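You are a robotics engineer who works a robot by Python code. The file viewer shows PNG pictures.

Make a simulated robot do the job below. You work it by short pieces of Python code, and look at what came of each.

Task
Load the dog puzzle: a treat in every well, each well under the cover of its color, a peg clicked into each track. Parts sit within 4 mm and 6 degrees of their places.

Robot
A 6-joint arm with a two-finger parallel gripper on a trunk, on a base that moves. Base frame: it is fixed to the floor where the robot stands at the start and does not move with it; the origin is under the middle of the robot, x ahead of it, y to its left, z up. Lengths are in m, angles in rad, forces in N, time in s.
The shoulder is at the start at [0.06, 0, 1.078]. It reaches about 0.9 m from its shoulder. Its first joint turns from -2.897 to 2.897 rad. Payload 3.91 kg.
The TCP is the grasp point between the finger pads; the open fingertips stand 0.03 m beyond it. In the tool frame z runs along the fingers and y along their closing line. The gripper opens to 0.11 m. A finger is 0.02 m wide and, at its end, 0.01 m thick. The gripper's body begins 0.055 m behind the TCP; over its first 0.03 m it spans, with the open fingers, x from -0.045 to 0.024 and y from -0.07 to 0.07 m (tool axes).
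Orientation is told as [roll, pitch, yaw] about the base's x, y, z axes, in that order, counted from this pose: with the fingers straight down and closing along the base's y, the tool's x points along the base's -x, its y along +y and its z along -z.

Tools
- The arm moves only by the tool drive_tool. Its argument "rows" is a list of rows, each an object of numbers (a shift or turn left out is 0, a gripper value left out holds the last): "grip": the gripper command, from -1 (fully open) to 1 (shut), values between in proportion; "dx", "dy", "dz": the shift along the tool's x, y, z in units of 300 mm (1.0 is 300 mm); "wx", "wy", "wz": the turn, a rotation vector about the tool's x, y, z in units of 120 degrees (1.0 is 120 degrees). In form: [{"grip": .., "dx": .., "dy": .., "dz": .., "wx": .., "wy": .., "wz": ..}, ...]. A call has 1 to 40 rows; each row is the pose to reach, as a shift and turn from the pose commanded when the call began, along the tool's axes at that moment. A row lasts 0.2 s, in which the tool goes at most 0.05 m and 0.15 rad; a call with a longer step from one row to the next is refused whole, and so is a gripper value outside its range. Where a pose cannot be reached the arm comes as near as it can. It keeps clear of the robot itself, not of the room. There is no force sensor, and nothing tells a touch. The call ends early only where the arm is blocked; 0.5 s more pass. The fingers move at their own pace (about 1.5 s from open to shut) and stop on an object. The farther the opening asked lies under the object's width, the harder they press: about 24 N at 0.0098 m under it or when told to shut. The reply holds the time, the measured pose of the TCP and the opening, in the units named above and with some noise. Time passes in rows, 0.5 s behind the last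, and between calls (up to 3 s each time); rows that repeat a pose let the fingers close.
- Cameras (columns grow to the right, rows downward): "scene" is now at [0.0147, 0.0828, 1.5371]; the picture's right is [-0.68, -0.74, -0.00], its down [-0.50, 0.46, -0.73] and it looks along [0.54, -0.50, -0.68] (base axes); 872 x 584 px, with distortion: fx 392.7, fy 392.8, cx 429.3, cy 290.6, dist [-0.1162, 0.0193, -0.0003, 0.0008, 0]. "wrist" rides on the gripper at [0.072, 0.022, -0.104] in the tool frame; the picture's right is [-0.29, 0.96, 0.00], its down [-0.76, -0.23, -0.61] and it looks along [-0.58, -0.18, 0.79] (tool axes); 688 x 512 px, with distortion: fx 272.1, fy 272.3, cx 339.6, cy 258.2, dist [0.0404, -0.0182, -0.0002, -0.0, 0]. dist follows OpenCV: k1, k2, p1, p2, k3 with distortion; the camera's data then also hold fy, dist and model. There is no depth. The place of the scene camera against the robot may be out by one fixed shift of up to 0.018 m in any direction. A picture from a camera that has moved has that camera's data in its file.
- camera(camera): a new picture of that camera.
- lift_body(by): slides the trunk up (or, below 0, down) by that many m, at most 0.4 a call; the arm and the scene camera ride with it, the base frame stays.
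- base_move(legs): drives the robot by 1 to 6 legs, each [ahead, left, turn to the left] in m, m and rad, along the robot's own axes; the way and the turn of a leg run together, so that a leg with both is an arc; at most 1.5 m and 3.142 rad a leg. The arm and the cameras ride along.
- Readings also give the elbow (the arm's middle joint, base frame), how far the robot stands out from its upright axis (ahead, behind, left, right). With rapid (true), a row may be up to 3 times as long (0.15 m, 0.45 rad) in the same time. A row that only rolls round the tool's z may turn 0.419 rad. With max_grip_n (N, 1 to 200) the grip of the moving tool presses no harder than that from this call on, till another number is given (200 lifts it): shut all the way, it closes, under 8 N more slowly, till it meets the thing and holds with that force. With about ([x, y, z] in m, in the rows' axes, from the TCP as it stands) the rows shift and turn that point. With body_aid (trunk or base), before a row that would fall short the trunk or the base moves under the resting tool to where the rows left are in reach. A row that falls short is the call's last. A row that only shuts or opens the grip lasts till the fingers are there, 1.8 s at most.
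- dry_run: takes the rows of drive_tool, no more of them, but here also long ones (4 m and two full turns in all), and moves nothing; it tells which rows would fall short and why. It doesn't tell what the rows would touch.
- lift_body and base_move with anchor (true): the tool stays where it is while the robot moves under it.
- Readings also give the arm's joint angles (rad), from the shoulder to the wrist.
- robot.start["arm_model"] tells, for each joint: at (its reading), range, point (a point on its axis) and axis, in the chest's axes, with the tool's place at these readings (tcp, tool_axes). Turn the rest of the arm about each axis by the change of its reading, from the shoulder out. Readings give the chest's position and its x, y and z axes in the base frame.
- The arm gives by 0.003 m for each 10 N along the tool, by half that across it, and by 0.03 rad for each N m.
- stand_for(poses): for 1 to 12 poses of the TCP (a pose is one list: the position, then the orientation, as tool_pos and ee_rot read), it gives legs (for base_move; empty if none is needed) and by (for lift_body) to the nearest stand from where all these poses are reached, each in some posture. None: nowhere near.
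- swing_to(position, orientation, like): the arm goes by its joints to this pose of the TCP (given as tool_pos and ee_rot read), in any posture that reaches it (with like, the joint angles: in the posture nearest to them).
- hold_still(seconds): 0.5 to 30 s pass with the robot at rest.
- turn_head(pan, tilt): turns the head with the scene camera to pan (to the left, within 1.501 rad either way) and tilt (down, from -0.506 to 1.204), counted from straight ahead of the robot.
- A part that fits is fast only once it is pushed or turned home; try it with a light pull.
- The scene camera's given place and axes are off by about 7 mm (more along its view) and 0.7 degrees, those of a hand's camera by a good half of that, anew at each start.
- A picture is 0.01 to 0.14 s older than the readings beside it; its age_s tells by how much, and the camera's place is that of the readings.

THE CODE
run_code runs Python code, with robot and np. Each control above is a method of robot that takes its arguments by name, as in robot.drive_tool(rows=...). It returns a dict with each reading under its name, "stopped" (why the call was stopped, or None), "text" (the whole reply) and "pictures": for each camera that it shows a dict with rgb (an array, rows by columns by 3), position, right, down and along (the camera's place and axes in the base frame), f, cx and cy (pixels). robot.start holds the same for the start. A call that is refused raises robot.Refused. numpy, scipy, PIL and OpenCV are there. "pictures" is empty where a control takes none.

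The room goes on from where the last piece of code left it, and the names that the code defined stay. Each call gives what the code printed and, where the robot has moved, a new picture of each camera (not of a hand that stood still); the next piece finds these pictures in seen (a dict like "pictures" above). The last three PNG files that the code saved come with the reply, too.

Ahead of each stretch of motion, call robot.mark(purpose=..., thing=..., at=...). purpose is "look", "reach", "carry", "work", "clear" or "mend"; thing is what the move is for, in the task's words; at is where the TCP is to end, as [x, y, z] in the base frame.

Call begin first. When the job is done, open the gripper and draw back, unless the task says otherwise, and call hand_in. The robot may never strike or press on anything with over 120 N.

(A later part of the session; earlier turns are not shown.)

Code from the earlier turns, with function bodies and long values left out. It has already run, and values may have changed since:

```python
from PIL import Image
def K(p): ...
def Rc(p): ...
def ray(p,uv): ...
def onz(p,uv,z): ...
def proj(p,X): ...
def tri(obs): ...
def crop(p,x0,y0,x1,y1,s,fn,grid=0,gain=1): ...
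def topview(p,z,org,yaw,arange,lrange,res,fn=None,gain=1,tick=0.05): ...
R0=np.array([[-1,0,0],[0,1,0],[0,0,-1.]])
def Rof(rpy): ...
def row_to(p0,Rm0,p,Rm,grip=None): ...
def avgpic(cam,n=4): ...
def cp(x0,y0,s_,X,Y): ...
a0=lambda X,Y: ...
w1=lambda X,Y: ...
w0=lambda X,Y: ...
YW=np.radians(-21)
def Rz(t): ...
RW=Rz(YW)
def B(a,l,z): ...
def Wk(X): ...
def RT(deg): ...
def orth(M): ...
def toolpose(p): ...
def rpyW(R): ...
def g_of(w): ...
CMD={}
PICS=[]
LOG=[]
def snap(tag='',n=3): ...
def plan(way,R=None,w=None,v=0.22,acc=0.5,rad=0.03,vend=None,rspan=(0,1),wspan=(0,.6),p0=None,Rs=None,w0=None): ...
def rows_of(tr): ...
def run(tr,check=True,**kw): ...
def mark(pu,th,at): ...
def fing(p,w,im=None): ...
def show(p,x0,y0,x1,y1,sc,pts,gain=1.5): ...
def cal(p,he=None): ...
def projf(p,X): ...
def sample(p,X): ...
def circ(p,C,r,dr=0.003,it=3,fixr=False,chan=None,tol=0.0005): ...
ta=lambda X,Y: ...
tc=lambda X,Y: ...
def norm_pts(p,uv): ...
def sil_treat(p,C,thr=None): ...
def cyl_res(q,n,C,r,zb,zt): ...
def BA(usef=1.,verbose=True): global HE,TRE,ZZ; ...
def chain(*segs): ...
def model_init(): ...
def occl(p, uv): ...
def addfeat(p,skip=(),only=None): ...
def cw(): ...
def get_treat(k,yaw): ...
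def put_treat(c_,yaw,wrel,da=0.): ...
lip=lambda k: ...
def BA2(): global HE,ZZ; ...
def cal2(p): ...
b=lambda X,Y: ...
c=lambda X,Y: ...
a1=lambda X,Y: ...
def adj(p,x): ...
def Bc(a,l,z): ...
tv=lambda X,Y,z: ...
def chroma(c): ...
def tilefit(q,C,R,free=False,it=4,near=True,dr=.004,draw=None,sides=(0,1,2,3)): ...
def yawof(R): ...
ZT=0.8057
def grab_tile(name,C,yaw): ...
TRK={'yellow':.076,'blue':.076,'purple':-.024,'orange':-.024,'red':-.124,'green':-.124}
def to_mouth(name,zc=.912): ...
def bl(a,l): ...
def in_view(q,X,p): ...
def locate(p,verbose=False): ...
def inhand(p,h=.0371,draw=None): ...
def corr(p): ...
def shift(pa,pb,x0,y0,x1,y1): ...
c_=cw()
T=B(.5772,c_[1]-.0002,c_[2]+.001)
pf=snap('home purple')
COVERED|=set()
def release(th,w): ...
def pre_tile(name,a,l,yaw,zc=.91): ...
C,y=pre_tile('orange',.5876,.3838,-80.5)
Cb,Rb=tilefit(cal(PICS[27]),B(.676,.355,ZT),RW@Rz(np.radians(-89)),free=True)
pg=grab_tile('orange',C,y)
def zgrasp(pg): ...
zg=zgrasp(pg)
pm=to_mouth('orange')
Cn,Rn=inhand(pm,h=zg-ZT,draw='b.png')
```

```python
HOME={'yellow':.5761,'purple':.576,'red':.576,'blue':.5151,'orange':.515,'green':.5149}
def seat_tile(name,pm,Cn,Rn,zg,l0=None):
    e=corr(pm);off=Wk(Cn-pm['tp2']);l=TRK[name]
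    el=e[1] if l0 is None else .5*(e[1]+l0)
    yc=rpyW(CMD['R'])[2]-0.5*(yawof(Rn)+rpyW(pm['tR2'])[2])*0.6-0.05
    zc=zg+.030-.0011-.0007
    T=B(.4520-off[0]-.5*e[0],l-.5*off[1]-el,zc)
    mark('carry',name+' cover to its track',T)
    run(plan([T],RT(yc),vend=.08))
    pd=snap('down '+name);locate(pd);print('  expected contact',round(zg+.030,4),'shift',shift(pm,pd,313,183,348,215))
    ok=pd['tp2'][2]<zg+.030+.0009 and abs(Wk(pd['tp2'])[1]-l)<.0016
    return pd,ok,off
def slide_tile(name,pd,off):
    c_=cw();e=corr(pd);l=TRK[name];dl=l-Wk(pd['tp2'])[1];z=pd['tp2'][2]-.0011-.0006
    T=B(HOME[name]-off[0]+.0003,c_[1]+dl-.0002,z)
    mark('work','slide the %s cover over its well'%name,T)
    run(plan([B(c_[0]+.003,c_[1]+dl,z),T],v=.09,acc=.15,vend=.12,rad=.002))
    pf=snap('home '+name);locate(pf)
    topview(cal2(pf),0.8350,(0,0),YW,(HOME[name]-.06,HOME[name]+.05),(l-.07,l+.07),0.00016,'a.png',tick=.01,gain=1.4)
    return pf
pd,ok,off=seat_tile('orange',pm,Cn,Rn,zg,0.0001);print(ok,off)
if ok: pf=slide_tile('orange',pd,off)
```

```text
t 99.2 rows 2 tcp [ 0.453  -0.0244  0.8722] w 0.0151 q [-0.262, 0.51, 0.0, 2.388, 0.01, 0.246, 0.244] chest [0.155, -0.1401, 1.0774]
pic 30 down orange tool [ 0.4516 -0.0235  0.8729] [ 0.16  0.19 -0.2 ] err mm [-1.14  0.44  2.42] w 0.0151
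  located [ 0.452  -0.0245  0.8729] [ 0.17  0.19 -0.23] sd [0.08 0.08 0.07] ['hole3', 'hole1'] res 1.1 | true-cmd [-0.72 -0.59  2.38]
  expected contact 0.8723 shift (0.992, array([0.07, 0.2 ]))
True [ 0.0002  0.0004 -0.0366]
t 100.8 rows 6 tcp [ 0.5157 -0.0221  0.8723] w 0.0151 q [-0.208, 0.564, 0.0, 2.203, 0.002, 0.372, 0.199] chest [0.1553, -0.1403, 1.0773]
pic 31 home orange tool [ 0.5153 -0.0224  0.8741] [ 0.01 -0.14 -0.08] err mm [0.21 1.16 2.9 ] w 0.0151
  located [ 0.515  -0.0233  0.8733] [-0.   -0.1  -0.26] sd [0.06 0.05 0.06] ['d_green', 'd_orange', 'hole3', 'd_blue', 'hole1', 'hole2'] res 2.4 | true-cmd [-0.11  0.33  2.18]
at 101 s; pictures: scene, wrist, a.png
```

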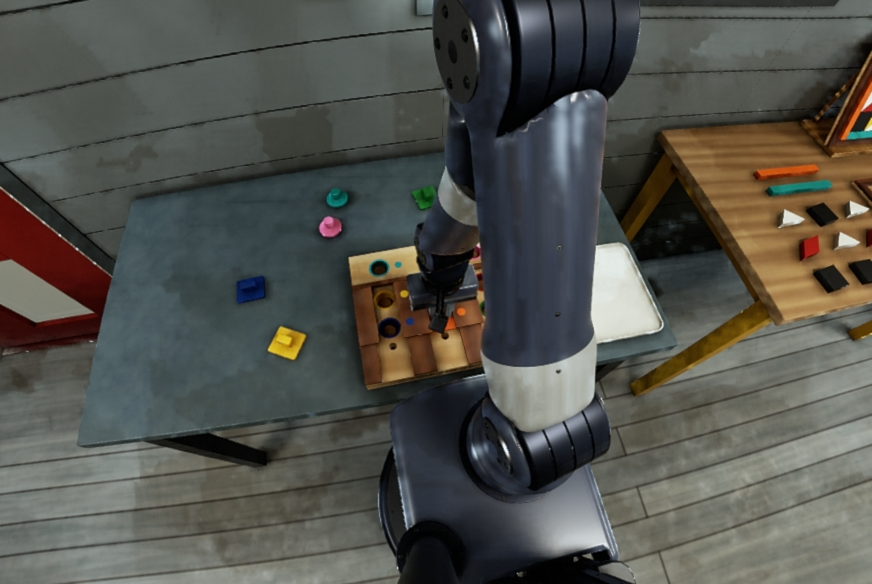

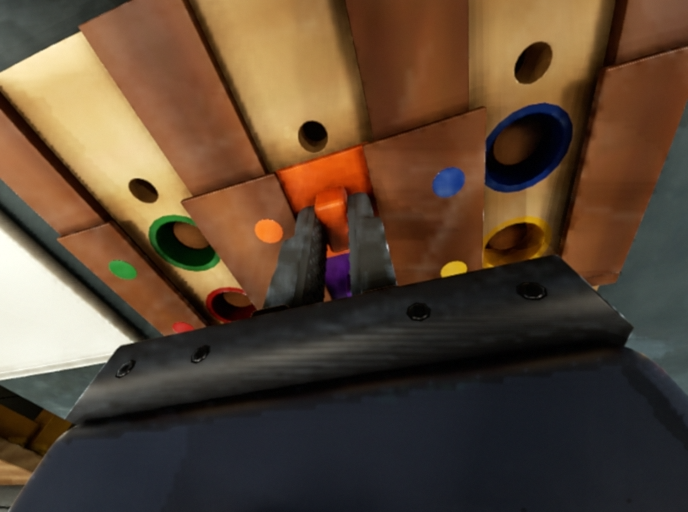

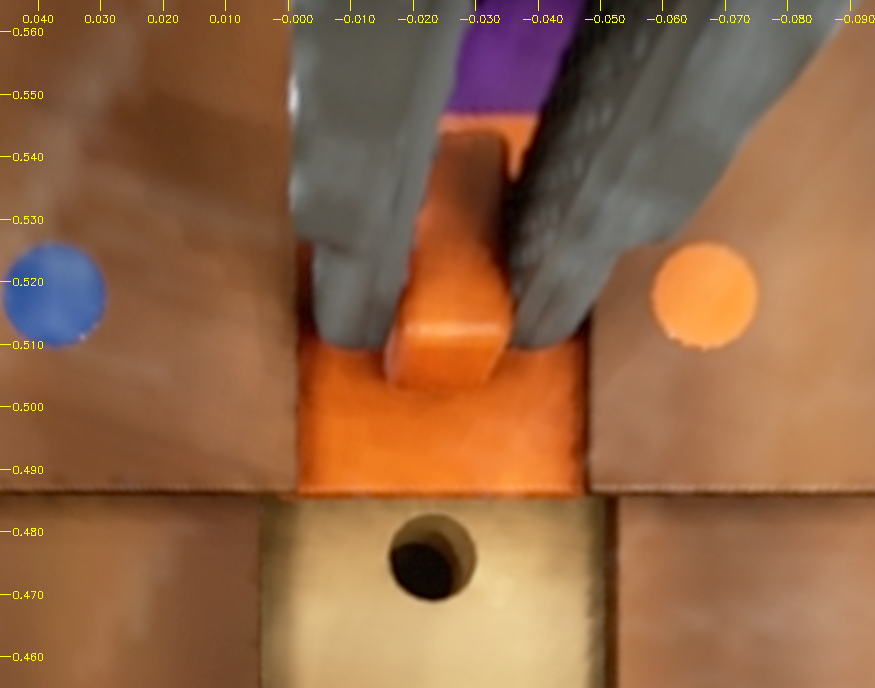

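```python
def slide_tile(name,pd,off):
    c_=cw();l=TRK[name];dl=l-Wk(pd['tp2'])[1];z=c_[2]+.0001
    T=B(HOME[name]-off[0]+.0002,c_[1]+dl-.0004,z)
    mark('work','slide the %s cover over its well'%name,T)
    run(plan([B(c_[0]+.003,c_[1]+dl*.8,z),T],v=.09,acc=.15,vend=.12,rad=.002))
    pf=snap('home '+name);locate(pf)
    topview(cal2(pf),0.8350,(0,0),YW,(HOME[name]-.06,HOME[name]+.05),(l-.07,l+.07),0.00016,'a.png',tick=.01,gain=1.4)
    return pf
def fetch(name,a,l,yaw):
    C,y=pre_tile(name,a,l,yaw)
    assert np.linalg.norm(Wk(C)[:2]-[a,l])<.005 and abs(y-yaw)<5
    pg=grab_tile(name,C,y);zg=zgrasp(pg);assert 0.013<pg['width']<0.0175
    pm=to_mouth(name);locate(pm);Cn,Rn=inhand(pm,h=zg-ZT,draw='b.png')
    return pm,Cn,Rn,zg
release('orange cover',0.030)
pm,Cn,Rn,zg=fetch('yellow',.5354,.2794,58.5)
```

```text
t 101.3 rows 1 tcp [ 0.5158 -0.0224  0.872 ] w 0.0298 q [-0.206, 0.565, 0.0, 2.203, 0.002, 0.37, 0.197] chest [0.1552, -0.1402, 1.0773]
t 104.3 rows 10 tcp [0.5276 0.2683 0.8871] w 0.0298 q [-0.911, 0.771, 0.0, 1.627, -0.007, 0.744, -0.115] chest [0.1563, -0.1384, 1.0779]
pic 32 pre yellow tool [0.5272 0.2663 0.8868] [-0.28  0.1  58.43] err mm [-1.81 -0.88  2.08] w 0.0298
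  tile fit: inliers per side [20, 40, 27, 40] sd mm 0.08 L,W 0.0598 0.0548
[0.5353 0.2795 0.8057] 60.03592487544189
t 106.4 rows 5 tcp [0.5358 0.2785 0.8431] w 0.0149 q [-0.911, 0.89, 0.0, 1.58, -0.003, 0.67, -0.15] chest [0.1563, -0.1383, 1.0779]
pic 33 grip yellow tool [0.5344 0.2771 0.8425] [-0.17  0.1  60.33] err mm [-1.3  -1.27  0.83] w 0.0149
  tile fit: inliers per side [40, 19, 13, 34] sd mm 0.09 L,W 0.0592 0.0542
  tile [0.535  0.279  0.8057] 60.360118538229166 in hand mm [-2.    0.49 36.83] yaw 0.03
t 109.0 rows 11 tcp [0.4506 0.074  0.8839] w 0.0149 q [-0.663, 0.499, 0.0, 2.26, -0.005, 0.384, 0.656] chest [0.1559, -0.1388, 1.0779]
pic 34 mouth yellow tool [0.4492 0.074  0.8853] [-0.21  0.03  0.11] err mm [-2.24 -0.92  4.64] w 0.0149
  located [0.4494 0.0738 0.8851] [-0.14  0.09  0.14] sd [0.16 0.17 0.28] ['d_green', 'd_orange', 'hole3', 'hole2'] res 4.1 | true-cmd [-2.03 -1.14  4.44]
  tile fit: inliers per side [40, 20, 2, 24] sd mm 0.12 L,W 0.0578 0.0544
  tile [0.4497 0.0741 0.848 ] 0.41 in hand mm [-0.36  0.48 37.11] yaw 0.28
at 109 s; pictures: scene, wrist, a.png, b.png
```

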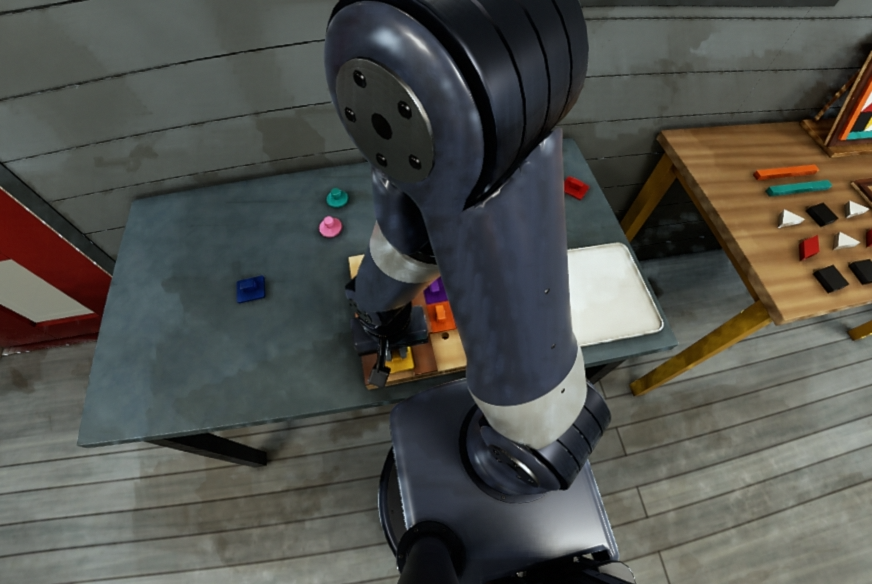

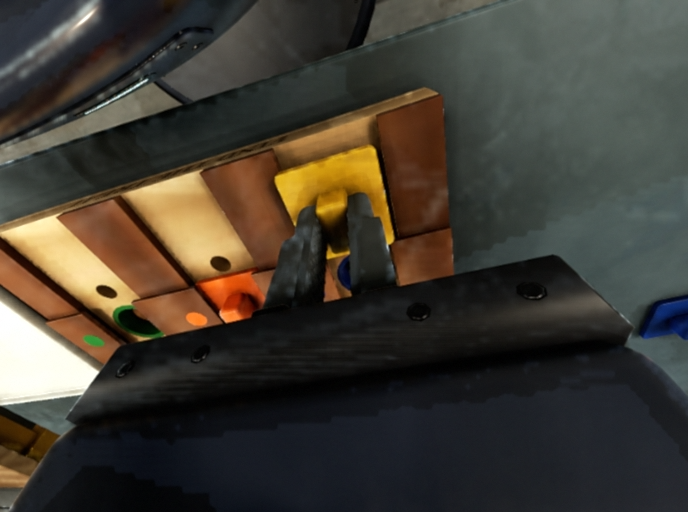

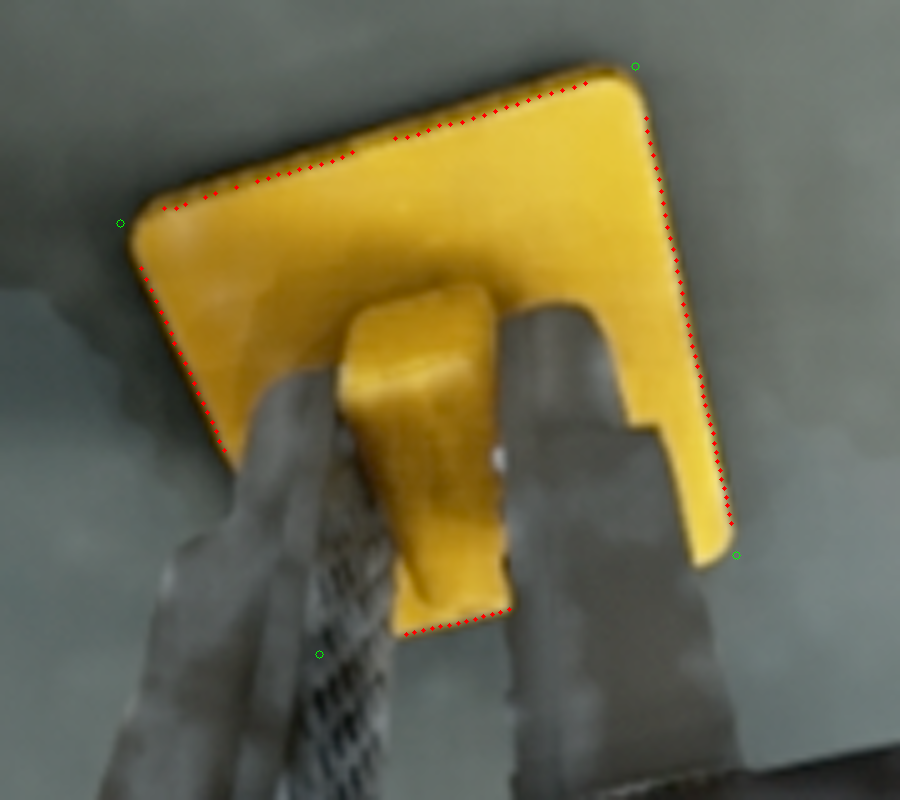

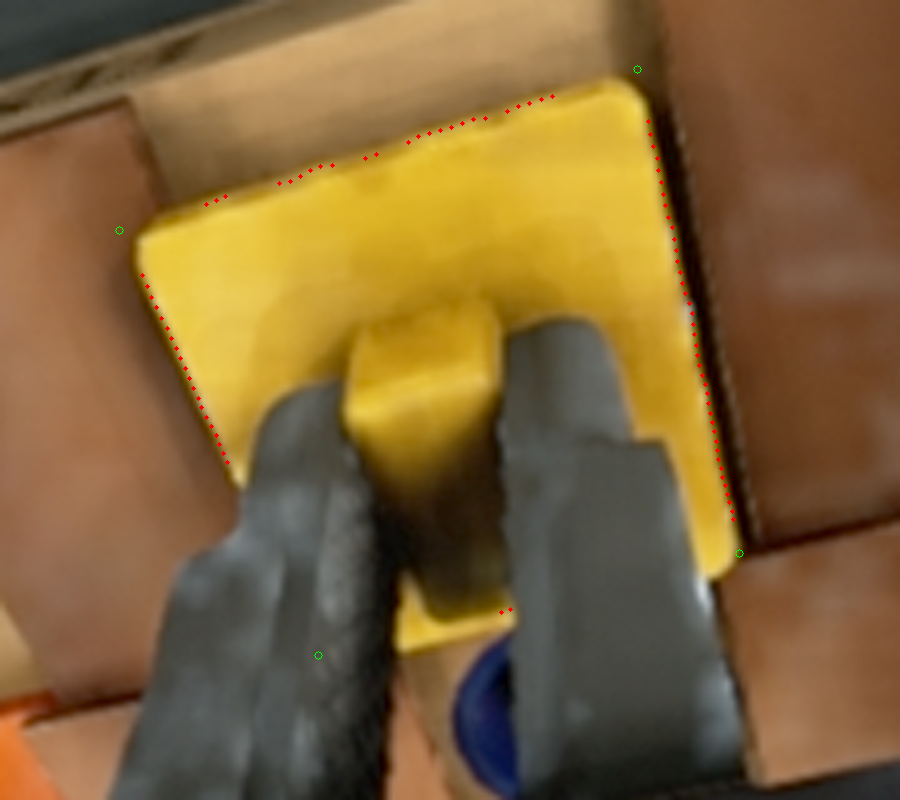

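```python
pm=snap('mouth yellow again');locate(pm,True)
print(robot.dry_run(rows=[dict(dz=0.01)])['text'])
for L in LOG[-6:]: print(L['clock'],L['trunk travel left (down, up)'],L['chest position'])
```

```text
pic 35 mouth yellow again tool [0.4492 0.074  0.8853] [-0.21  0.03  0.11] err mm [-2.24 -0.92  4.64] w 0.0149
[('rail', np.float64(0.105), np.float64(-0.5), 9), ('rail', np.float64(0.005), np.float64(0.13), 17), ('rail', np.float64(-0.053), np.float64(0.32), 20), ('rail', np.float64(-0.095), np.float64(0.22), 20), ('rail', np.float64(-0.153), np.float64(0.41), 17)]
  located [0.4494 0.0738 0.8851] [-0.14  0.08  0.14] sd [0.16 0.17 0.28] ['d_green', 'd_orange', 'hole3', 'hole2'] res 4.1 | true-cmd [-2.03 -1.15  4.43]
every row is in reach
99.2 [-0.518, 0.072] [0.155, -0.1401, 1.0774]
100.8 [-0.518, 0.072] [0.1553, -0.1403, 1.0773]
101.3 [-0.518, 0.072] [0.1552, -0.1402, 1.0773]
104.3 [-0.518, 0.072] [0.1563, -0.1384, 1.0779]
106.4 [-0.518, 0.072] [0.1563, -0.1383, 1.0779]
109.0 [-0.518, 0.072] [0.1559, -0.1388, 1.0779]
at 109 s; pictures: scene, wrist
```

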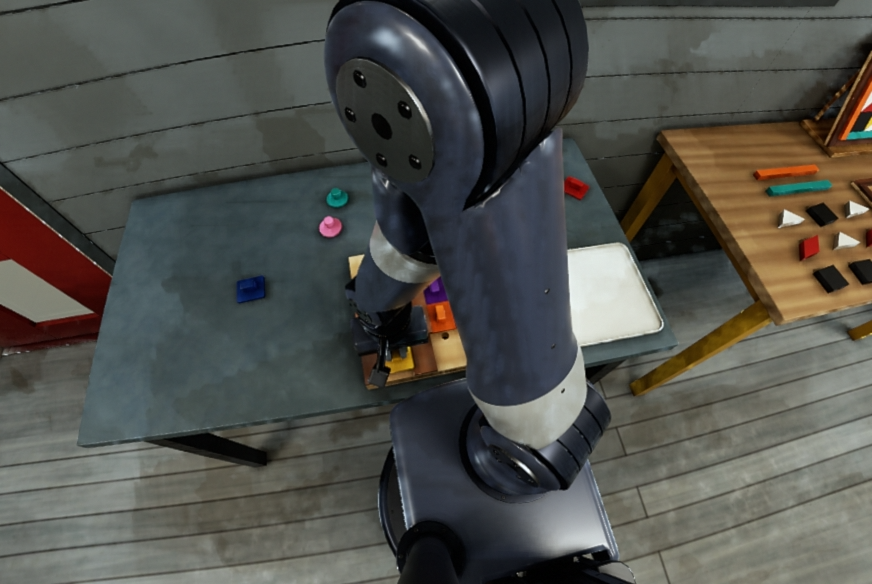

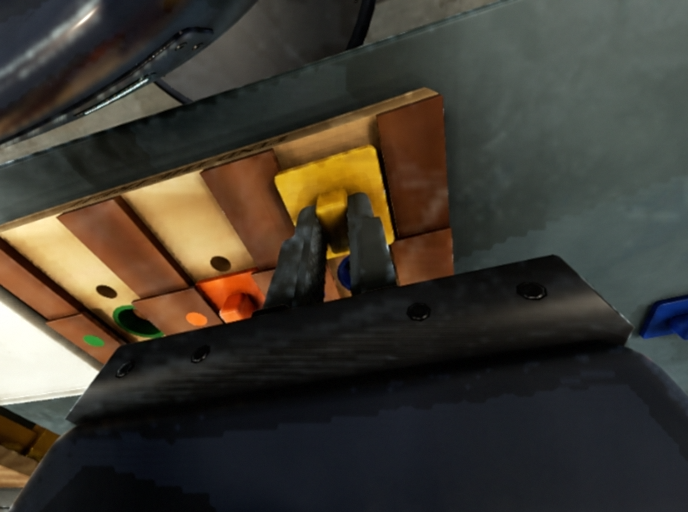

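```python
Cn=pm['tp2']+pm['tR2']@np.array([-.0018,.0004,.037])
pd,ok,off=seat_tile('yellow',pm,Cn,Rn,zg,-0.0005);print(ok,off)
if ok: pf=slide_tile('yellow',pd,off)
```

```text
t 109.8 rows 2 tcp [0.4514 0.0746 0.8784] w 0.0156 q [-0.672, 0.531, 0.0, 2.25, -0.023, 0.368, 0.684] chest [0.1545, -0.139, 1.0776]
pic 36 down yellow tool [0.4503 0.0757 0.8785] [-0.59  0.06 -0.07] err mm [-1.   -0.98  7.54] w 0.0156
  located [0.4505 0.0757 0.8786] [-0.6   0.07 -0.06] sd [0.13 0.15 0.18] ['hole3', 'hole2'] res 0.8 | true-cmd [-0.82 -0.94  7.54]
  expected contact 0.8728 shift (0.959, array([0.52, 0.39]))
False [ 0.0017  0.0003 -0.037 ]
at 110 s; pictures: scene, wrist
```

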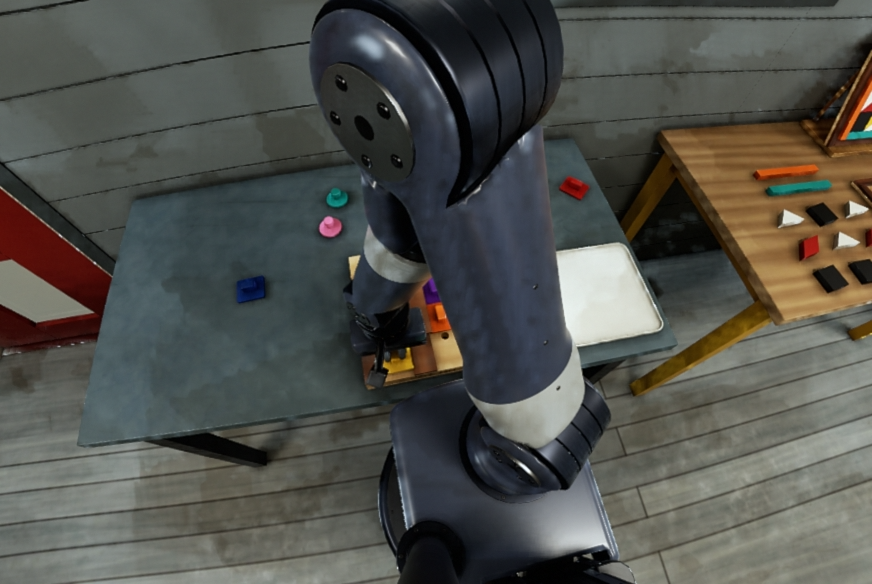

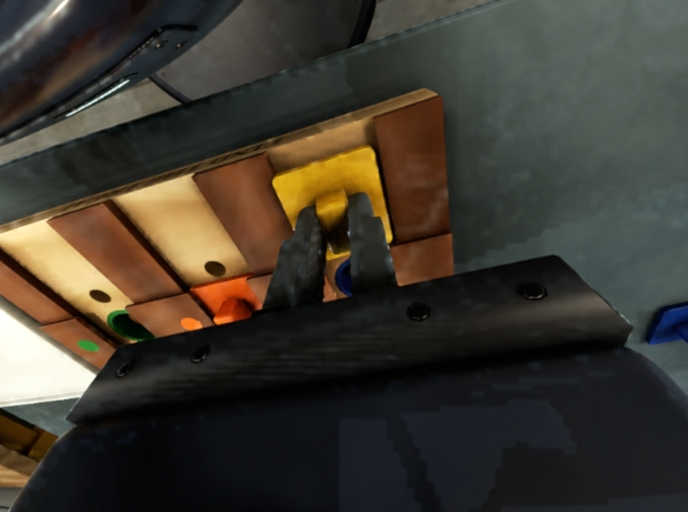

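```python
Image.fromarray(np.hstack([show(x,255,130,410,270,5,[],1.4) for x in (pm,pd)])).save('a.png')
Image.fromarray(np.hstack([topview(cal2(x),0.8362,(0,0),YW,(.40,.50),(.02,.14),0.00018,gain=1.3,tick=.01) for x in (pm,pd)])).save('b.png')
```

```text
at 110 s; pictures: a.png, b.png
```

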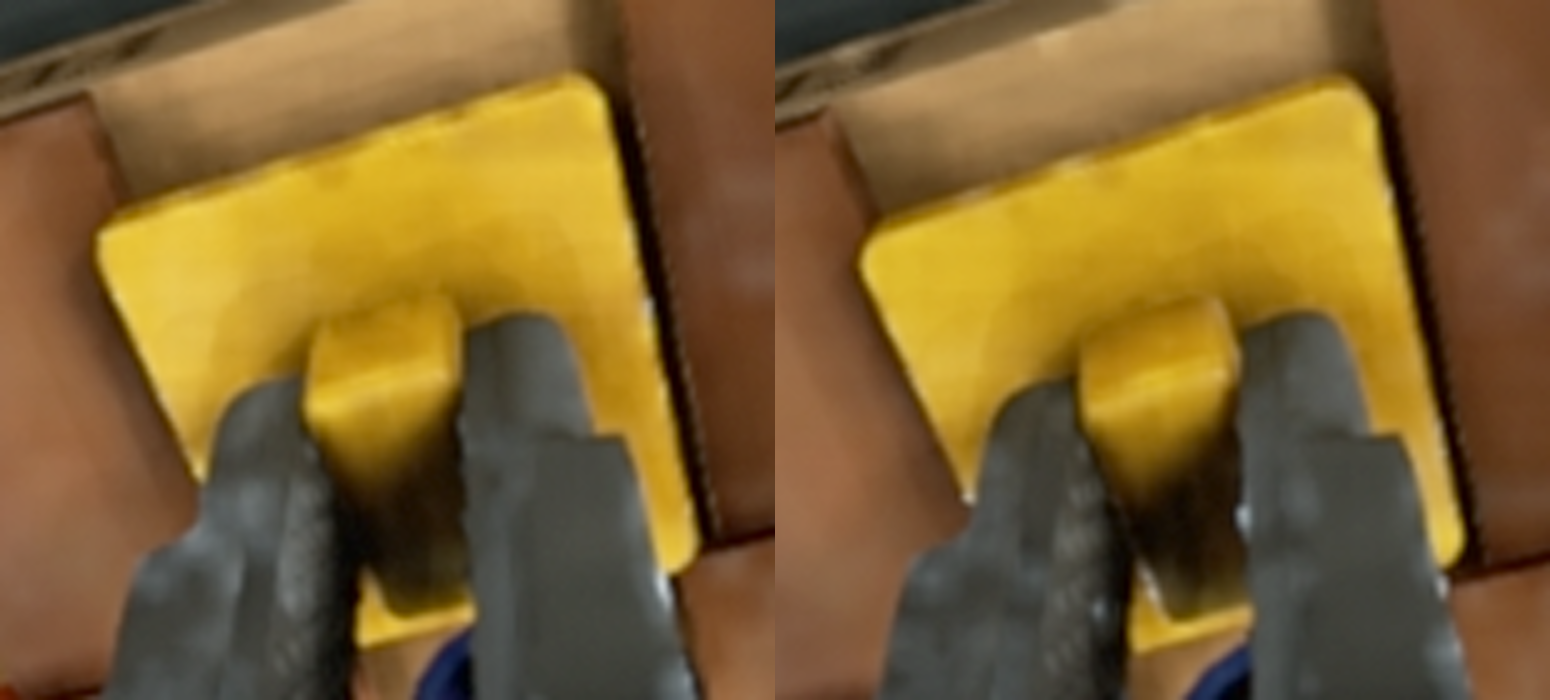

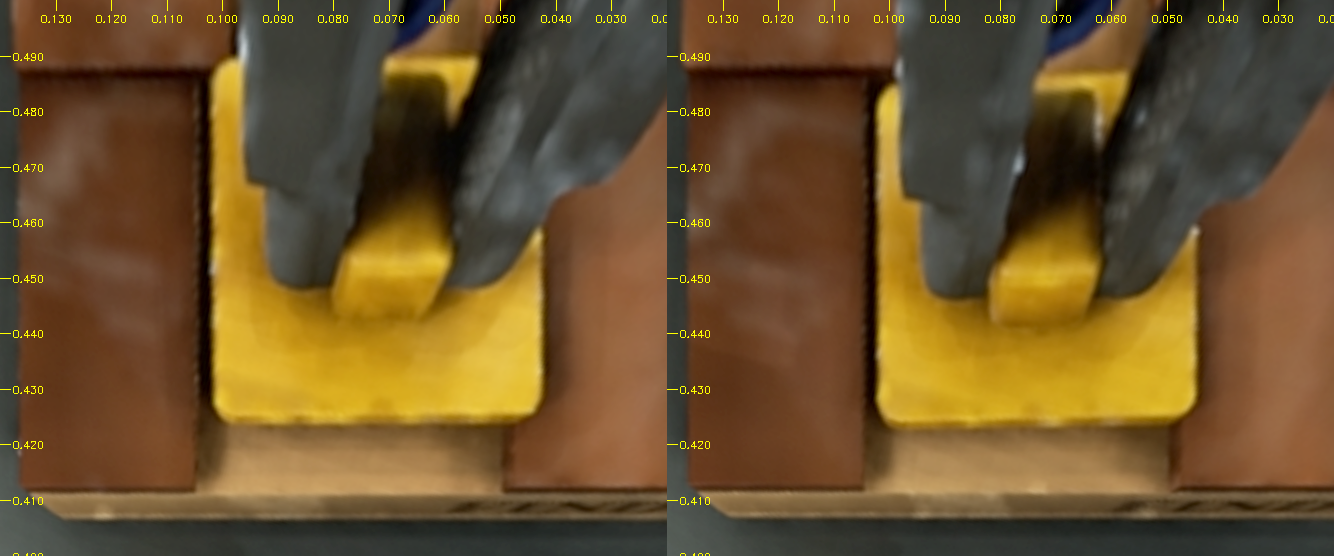

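```python
c_=cw();T=B(c_[0],c_[1]+.0002,.8795)
mark('mend','yellow cover caught on the rail',T)
run(plan([T],vend=.1))
pm=snap('mouth yellow 2');locate(pm);Cn,Rn=inhand(pm,h=zg-ZT,draw='b.png');print(shift(PICS[34],pm,313,183,348,215))
```

```text
t 110.4 rows 2 tcp [0.4517 0.076  0.8819] w 0.0152 q [-0.667, 0.513, 0.0, 2.253, 0.003, 0.374, 0.653] chest [0.155, -0.139, 1.0771]
pic 37 mouth yellow 2 tool [0.4509 0.0767 0.8825] [-0.04 -0.05 -0.03] err mm [-0.34 -0.17  2.98] w 0.0152
  located [0.451  0.0768 0.8819] [ 0.09  0.02 -0.02] sd [0.14 0.19 0.36] ['d_orange', 'hole3', 'hole2'] res 5.5 | true-cmd [-0.25 -0.05  2.37]
  tile fit: inliers per side [40, 20, 7, 21] sd mm 0.14 L,W 0.0573 0.0548
  tile [0.4519 0.0766 0.8448] 0.22 in hand mm [-0.91 -0.26 37.11] yaw 0.24
(0.975, array([0.22, 0.43]))
at 110 s; pictures: scene, wrist, b.png
```

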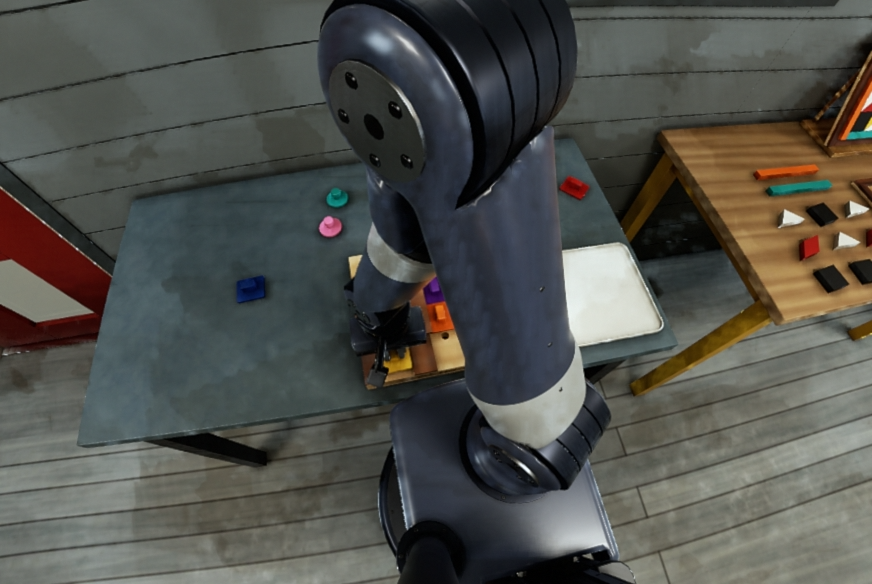

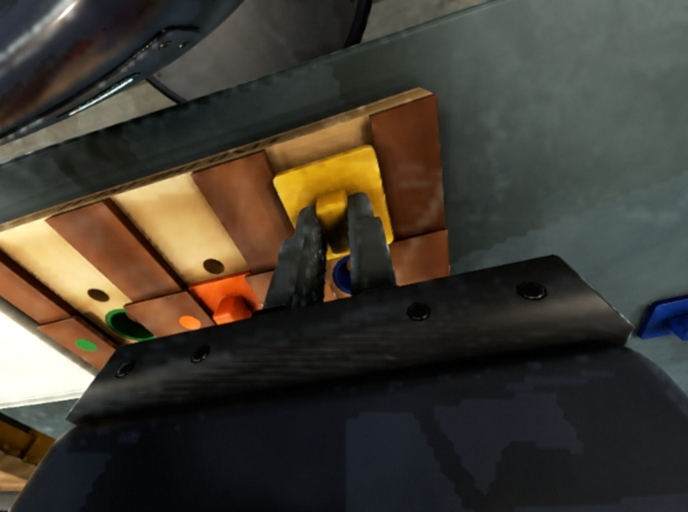

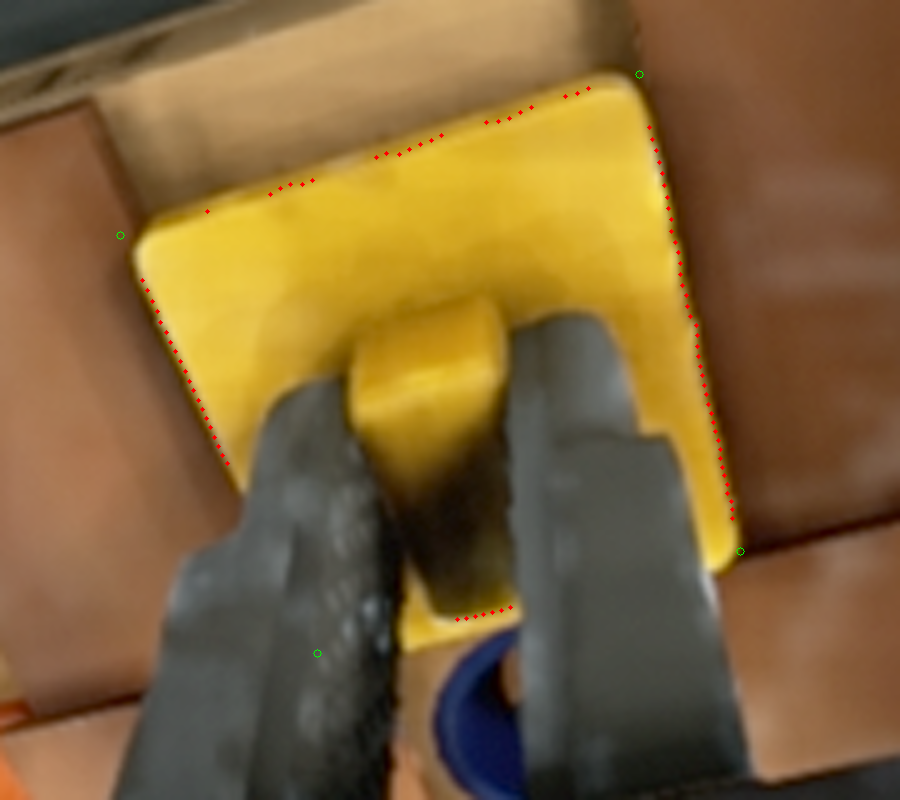

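```python
c_=cw();zc=zg+.030-.0011-.0012
T=B(c_[0],c_[1]-.0005,zc)
mark('carry','yellow cover to its track',T)
run([(B(c_[0],c_[1]-.0005,c_[2]-.002),CMD['R'],CMD['w']),(B(c_[0],c_[1]-.0005,c_[2]-.0065),CMD['R'],CMD['w']),(T,CMD['R'],CMD['w'])])
pd=snap('down yellow 2');locate(pd,True);print('expected contact',zg+.03,shift(PICS[34],pd,313,183,348,215))
Image.fromarray(np.hstack([show(x,255,130,410,270,5,[],1.4) for x in (PICS[34],pd)])).save('a.png')
```

```text
t 111.3 rows 3 tcp [0.4503 0.0765 0.8727] w 0.0151 q [-0.667, 0.545, 0.0, 2.257, 0.009, 0.335, 0.649] chest [0.155, -0.1391, 1.0774]
pic 38 down yellow 2 tool [0.4503 0.0764 0.8726] [ 0.13 -0.07  0.06] err mm [-0.95  0.07  2.13] w 0.0151
[('rail', np.float64(0.005), np.float64(0.14), 19), ('rail', np.float64(-0.053), np.float64(0.31), 19), ('rail', np.float64(-0.095), np.float64(0.2), 20), ('rail', np.float64(-0.153), np.float64(0.26), 13)]
  located [0.4502 0.0762 0.8735] [ 0.14 -0.06  0.06] sd [0.13 0.22 0.24] ['hole3', 'hole2'] res 2.3 | true-cmd [-1.11 -0.14  3.03]
expected contact 0.8728113784883307 (0.972, array([-0.06,  0.78]))
at 111 s; pictures: scene, wrist, a.png
```

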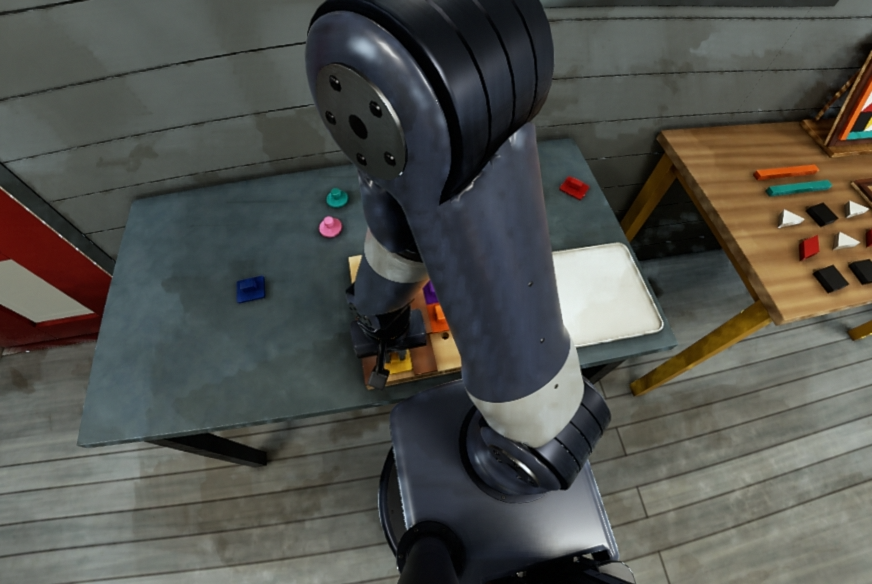

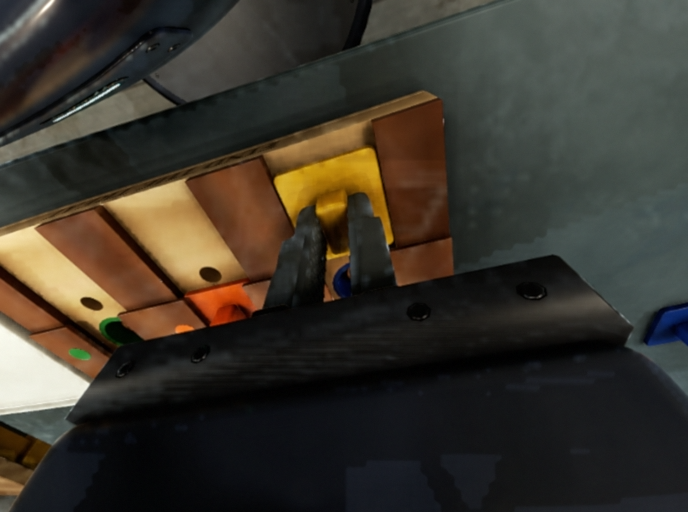

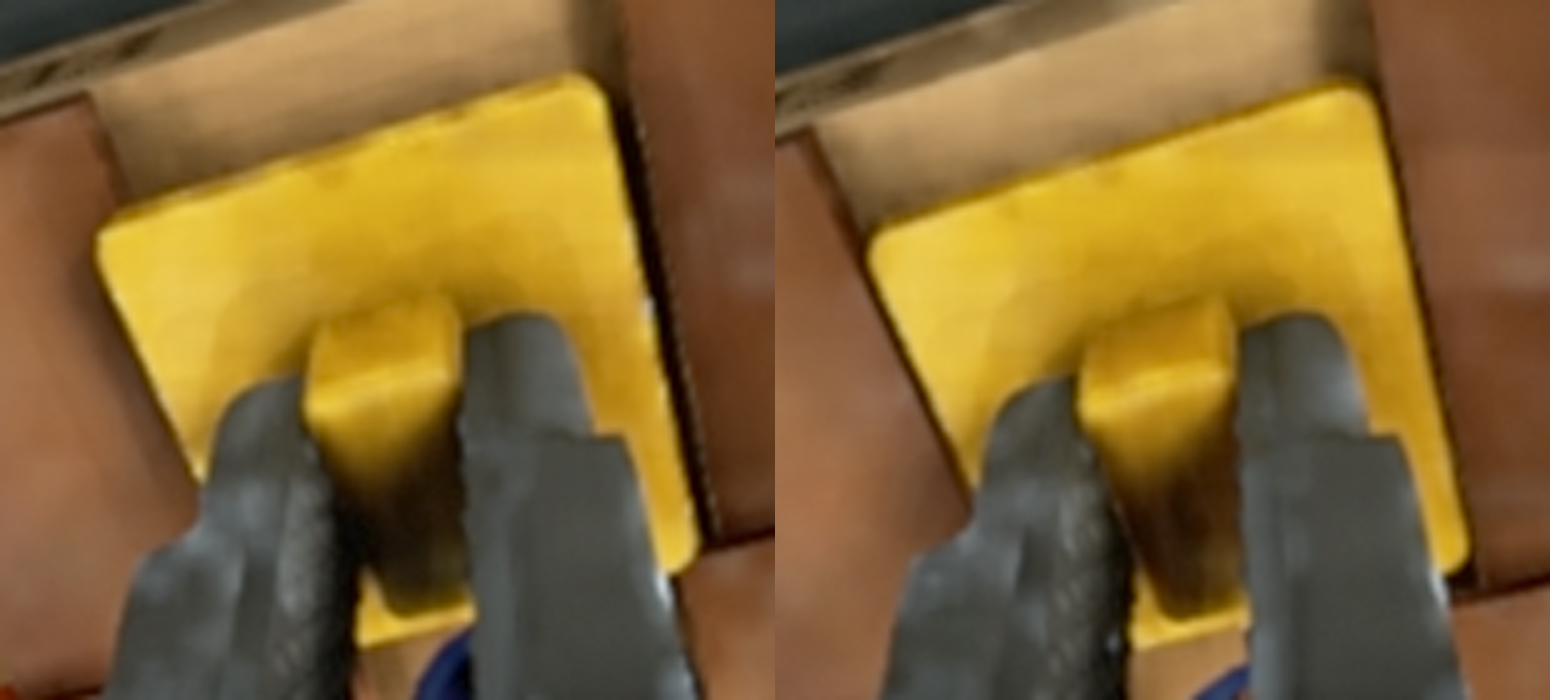

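```python
pf=slide_tile('yellow',pd,np.array([.002,0,0]))
```

```text
t 113.5 rows 9 tcp [0.574  0.0759 0.8721] w 0.015 q [-0.452, 0.675, 0.0, 1.922, 0.007, 0.543, 0.435] chest [0.155, -0.1391, 1.0773]
pic 39 home yellow tool [0.5736 0.0762 0.8736] [0.14 0.1  0.18] err mm [-0.71  0.49  3.02] w 0.015
  located [0.5734 0.0769 0.8733] [0.14 0.11 0.13] sd [0.09 0.13 0.16] ['d_orange', 'd_purple', 'd_blue', 'hole2'] res 4.6 | true-cmd [-0.94  1.13  2.68]
at 113 s; pictures: scene, wrist, a.png
```

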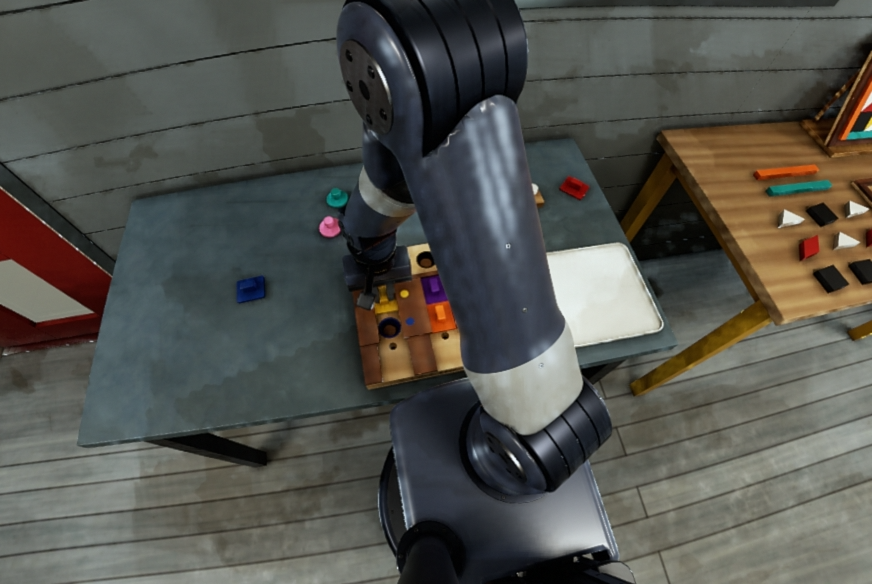

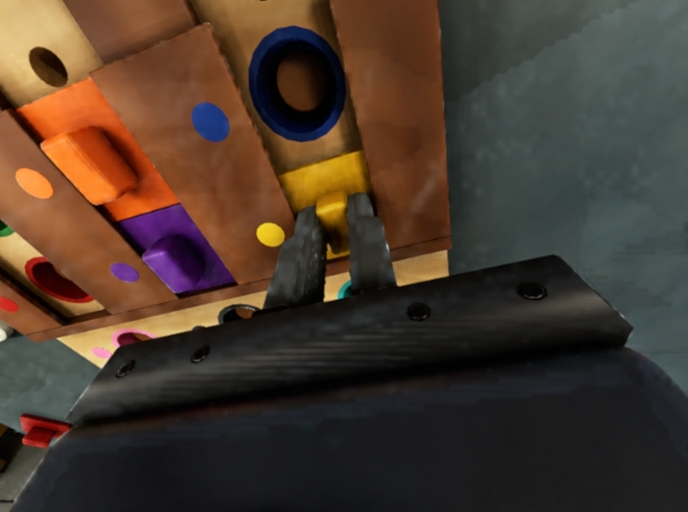

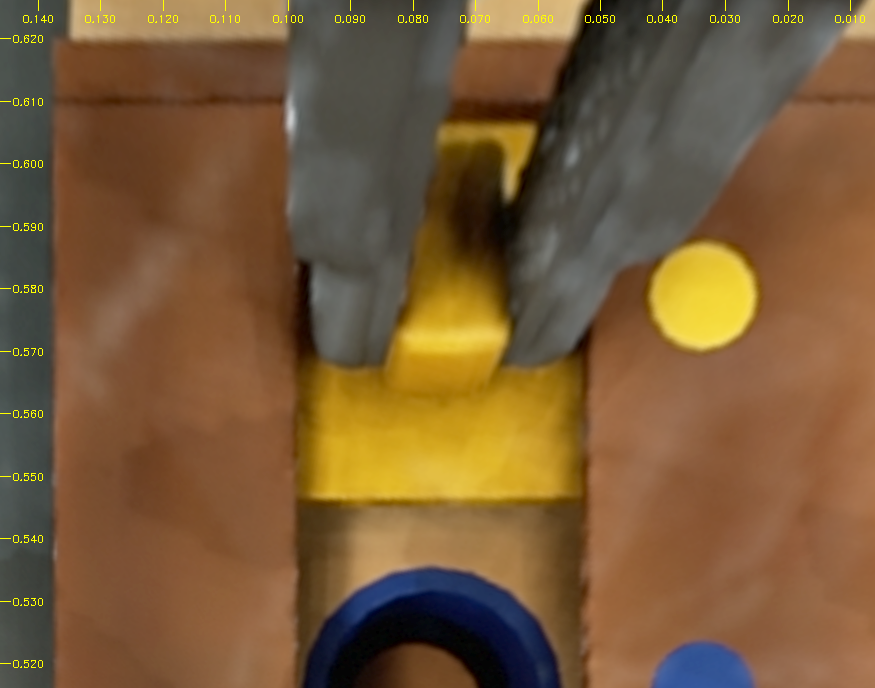

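```python
def to_mouth(name,zc=.912):
    c_=cw();l=TRK[name];T=B(.4515,l-.0001,.8805)
    mark('carry',name+' cover to its track',B(.4515,l,.871))
    o=run(plan([B(c_[0],c_[1],zc),B(.4515,l,zc),T],RT(0),rad=.03,vend=.15,rspan=(.12,.8)))
    return snap('mouth '+name)
def fetch(name,a,l,yaw):
    C,y=pre_tile(name,a,l,yaw)
    assert np.linalg.norm(Wk(C)[:2]-[a,l])<.005 and abs(y-yaw)<5
    pg=grab_tile(name,C,y);zg=zgrasp(pg);assert 0.013<pg['width']<0.0175
    Cg,Rg=tilefit(cal(pg),pg['tp']+pg['tR']@[0,0,zg-ZT],pg['tR']@R0);ih=pg['tR'].T@(Cg-pg['tp']);print('  ih',ih*1e3,'zg',zg)
    pm=to_mouth(name);locate(pm);Cn,Rn=inhand(pm,h=zg-ZT,draw='b.png')
    return pm,ih,Rn,zg
def seat_tile(name,pm,ih,Rn,zg):
    e=corr(pm);l=TRK[name];c_=cw();t=Wk(pm['tp2']+pm['tR2']@np.array([ih[0],.0002,ih[2]]))
    dl=(l-t[1]);da=.4518-t[0];zc=zg+.0302-np.clip(e[2],1.1e-3,2.4e-3)-.0008
    R=RT(rpyW(CMD['R'])[2]-0.5*(rpyW(pm['tR2'])[2]+.1));print('  dl,da mm',dl*1e3,da*1e3,'zc',zc)
    T=B(c_[0]+da*.7,c_[1]+dl*.85,zc);w=CMD['w']
    mark('carry',name+' cover to its track',T)
    run([(B(c_[0]+da*.7,c_[1]+dl*.85,c_[2]-.0008),R,w),(B(c_[0]+da*.7,c_[1]+dl*.85,c_[2]-.005),R,w),(T,R,w)])
    pd=snap('down '+name);locate(pd);print('  expected contact',round(zg+.0302,4),'shift',shift(pm,pd,313,183,348,215))
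    ok=pd['tp2'][2]<zg+.0302+.0010 and abs(Wk(pd['tp2'])[1]-l)<.0016
    return pd,ok,np.array([-ih[0],0,0])
release('yellow cover',0.030)
pm,ih,Rn,zg=fetch('blue',.6751,.3571,-87.8)
```

```text
t 114.7 rows 1 tcp [0.5746 0.0779 0.8705] w 0.0301 q [-0.454, 0.681, 0.0, 1.92, 0.007, 0.539, 0.438] chest [0.1557, -0.1399, 1.0779]
t 118.4 rows 14 tcp [0.6739 0.3691 0.8843] w 0.0299 q [-0.826, 1.133, 0.0, 0.873, -0.003, 1.134, 2.346] chest [0.1555, -0.1396, 1.0791]
pic 40 pre blue tool [0.6751 0.3702 0.8851] [  0.05  -0.1  -87.51] err mm [0.06 1.24 0.4 ] w 0.0299
  tile fit: inliers per side [21, 40, 23, 39] sd mm 0.12 L,W 0.0593 0.0544
[0.6772 0.3573 0.8057] -87.46773686856365
t 120.8 rows 5 tcp [0.6766 0.3553 0.8453] w 0.0152 q [-0.806, 1.182, 0.0, 0.913, -0.002, 1.045, 2.325] chest [0.1556, -0.1396, 1.0791]
pic 41 grip blue tool [0.678  0.3553 0.8445] [  0.04   0.03 -87.56] err mm [ 0.4  -0.84  2.75] w 0.0152
  tile fit: inliers per side [33, 21, 1, 32] sd mm 0.14 L,W 0.0563 0.0545
  tile [0.6781 0.3573 0.8057] -87.11729892138867 in hand mm [ 1.94  0.18 38.75] yaw 0.45
  tile fit: inliers per side [34, 20, 0, 32] sd mm 0.15 L,W 0.0594 0.0545
  ih [ 0.4722  0.2082 38.4841] zg 0.8441840784337113
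t 124.6 rows 17 tcp [0.452  0.0752 0.8811] w 0.0152 q [-0.665, 0.511, 0.0, 2.257, -0.003, 0.372, 0.658] chest [0.1559, -0.1405, 1.0771]
pic 42 mouth blue tool [0.4509 0.0756 0.8823] [-0.13 -0.01 -0.02] err mm [-0.59 -0.29  1.76] w 0.0152
  located [0.4504 0.075  0.8817] [-0.12  0.01 -0.03] sd [0.15 0.22 0.26] ['d_orange', 'hole3', 'hole2'] res 4.6 | true-cmd [-1.08 -0.91  1.24]
  tile fit: inliers per side [35, 16, 7, 35] sd mm 0.14 L,W 0.0602 0.0548
  tile [0.4492 0.0752 0.8433] 0.36 in hand mm [ 1.17  0.27 38.48] yaw 0.4
at 125 s; pictures: scene, wrist, a.png, b.png
```

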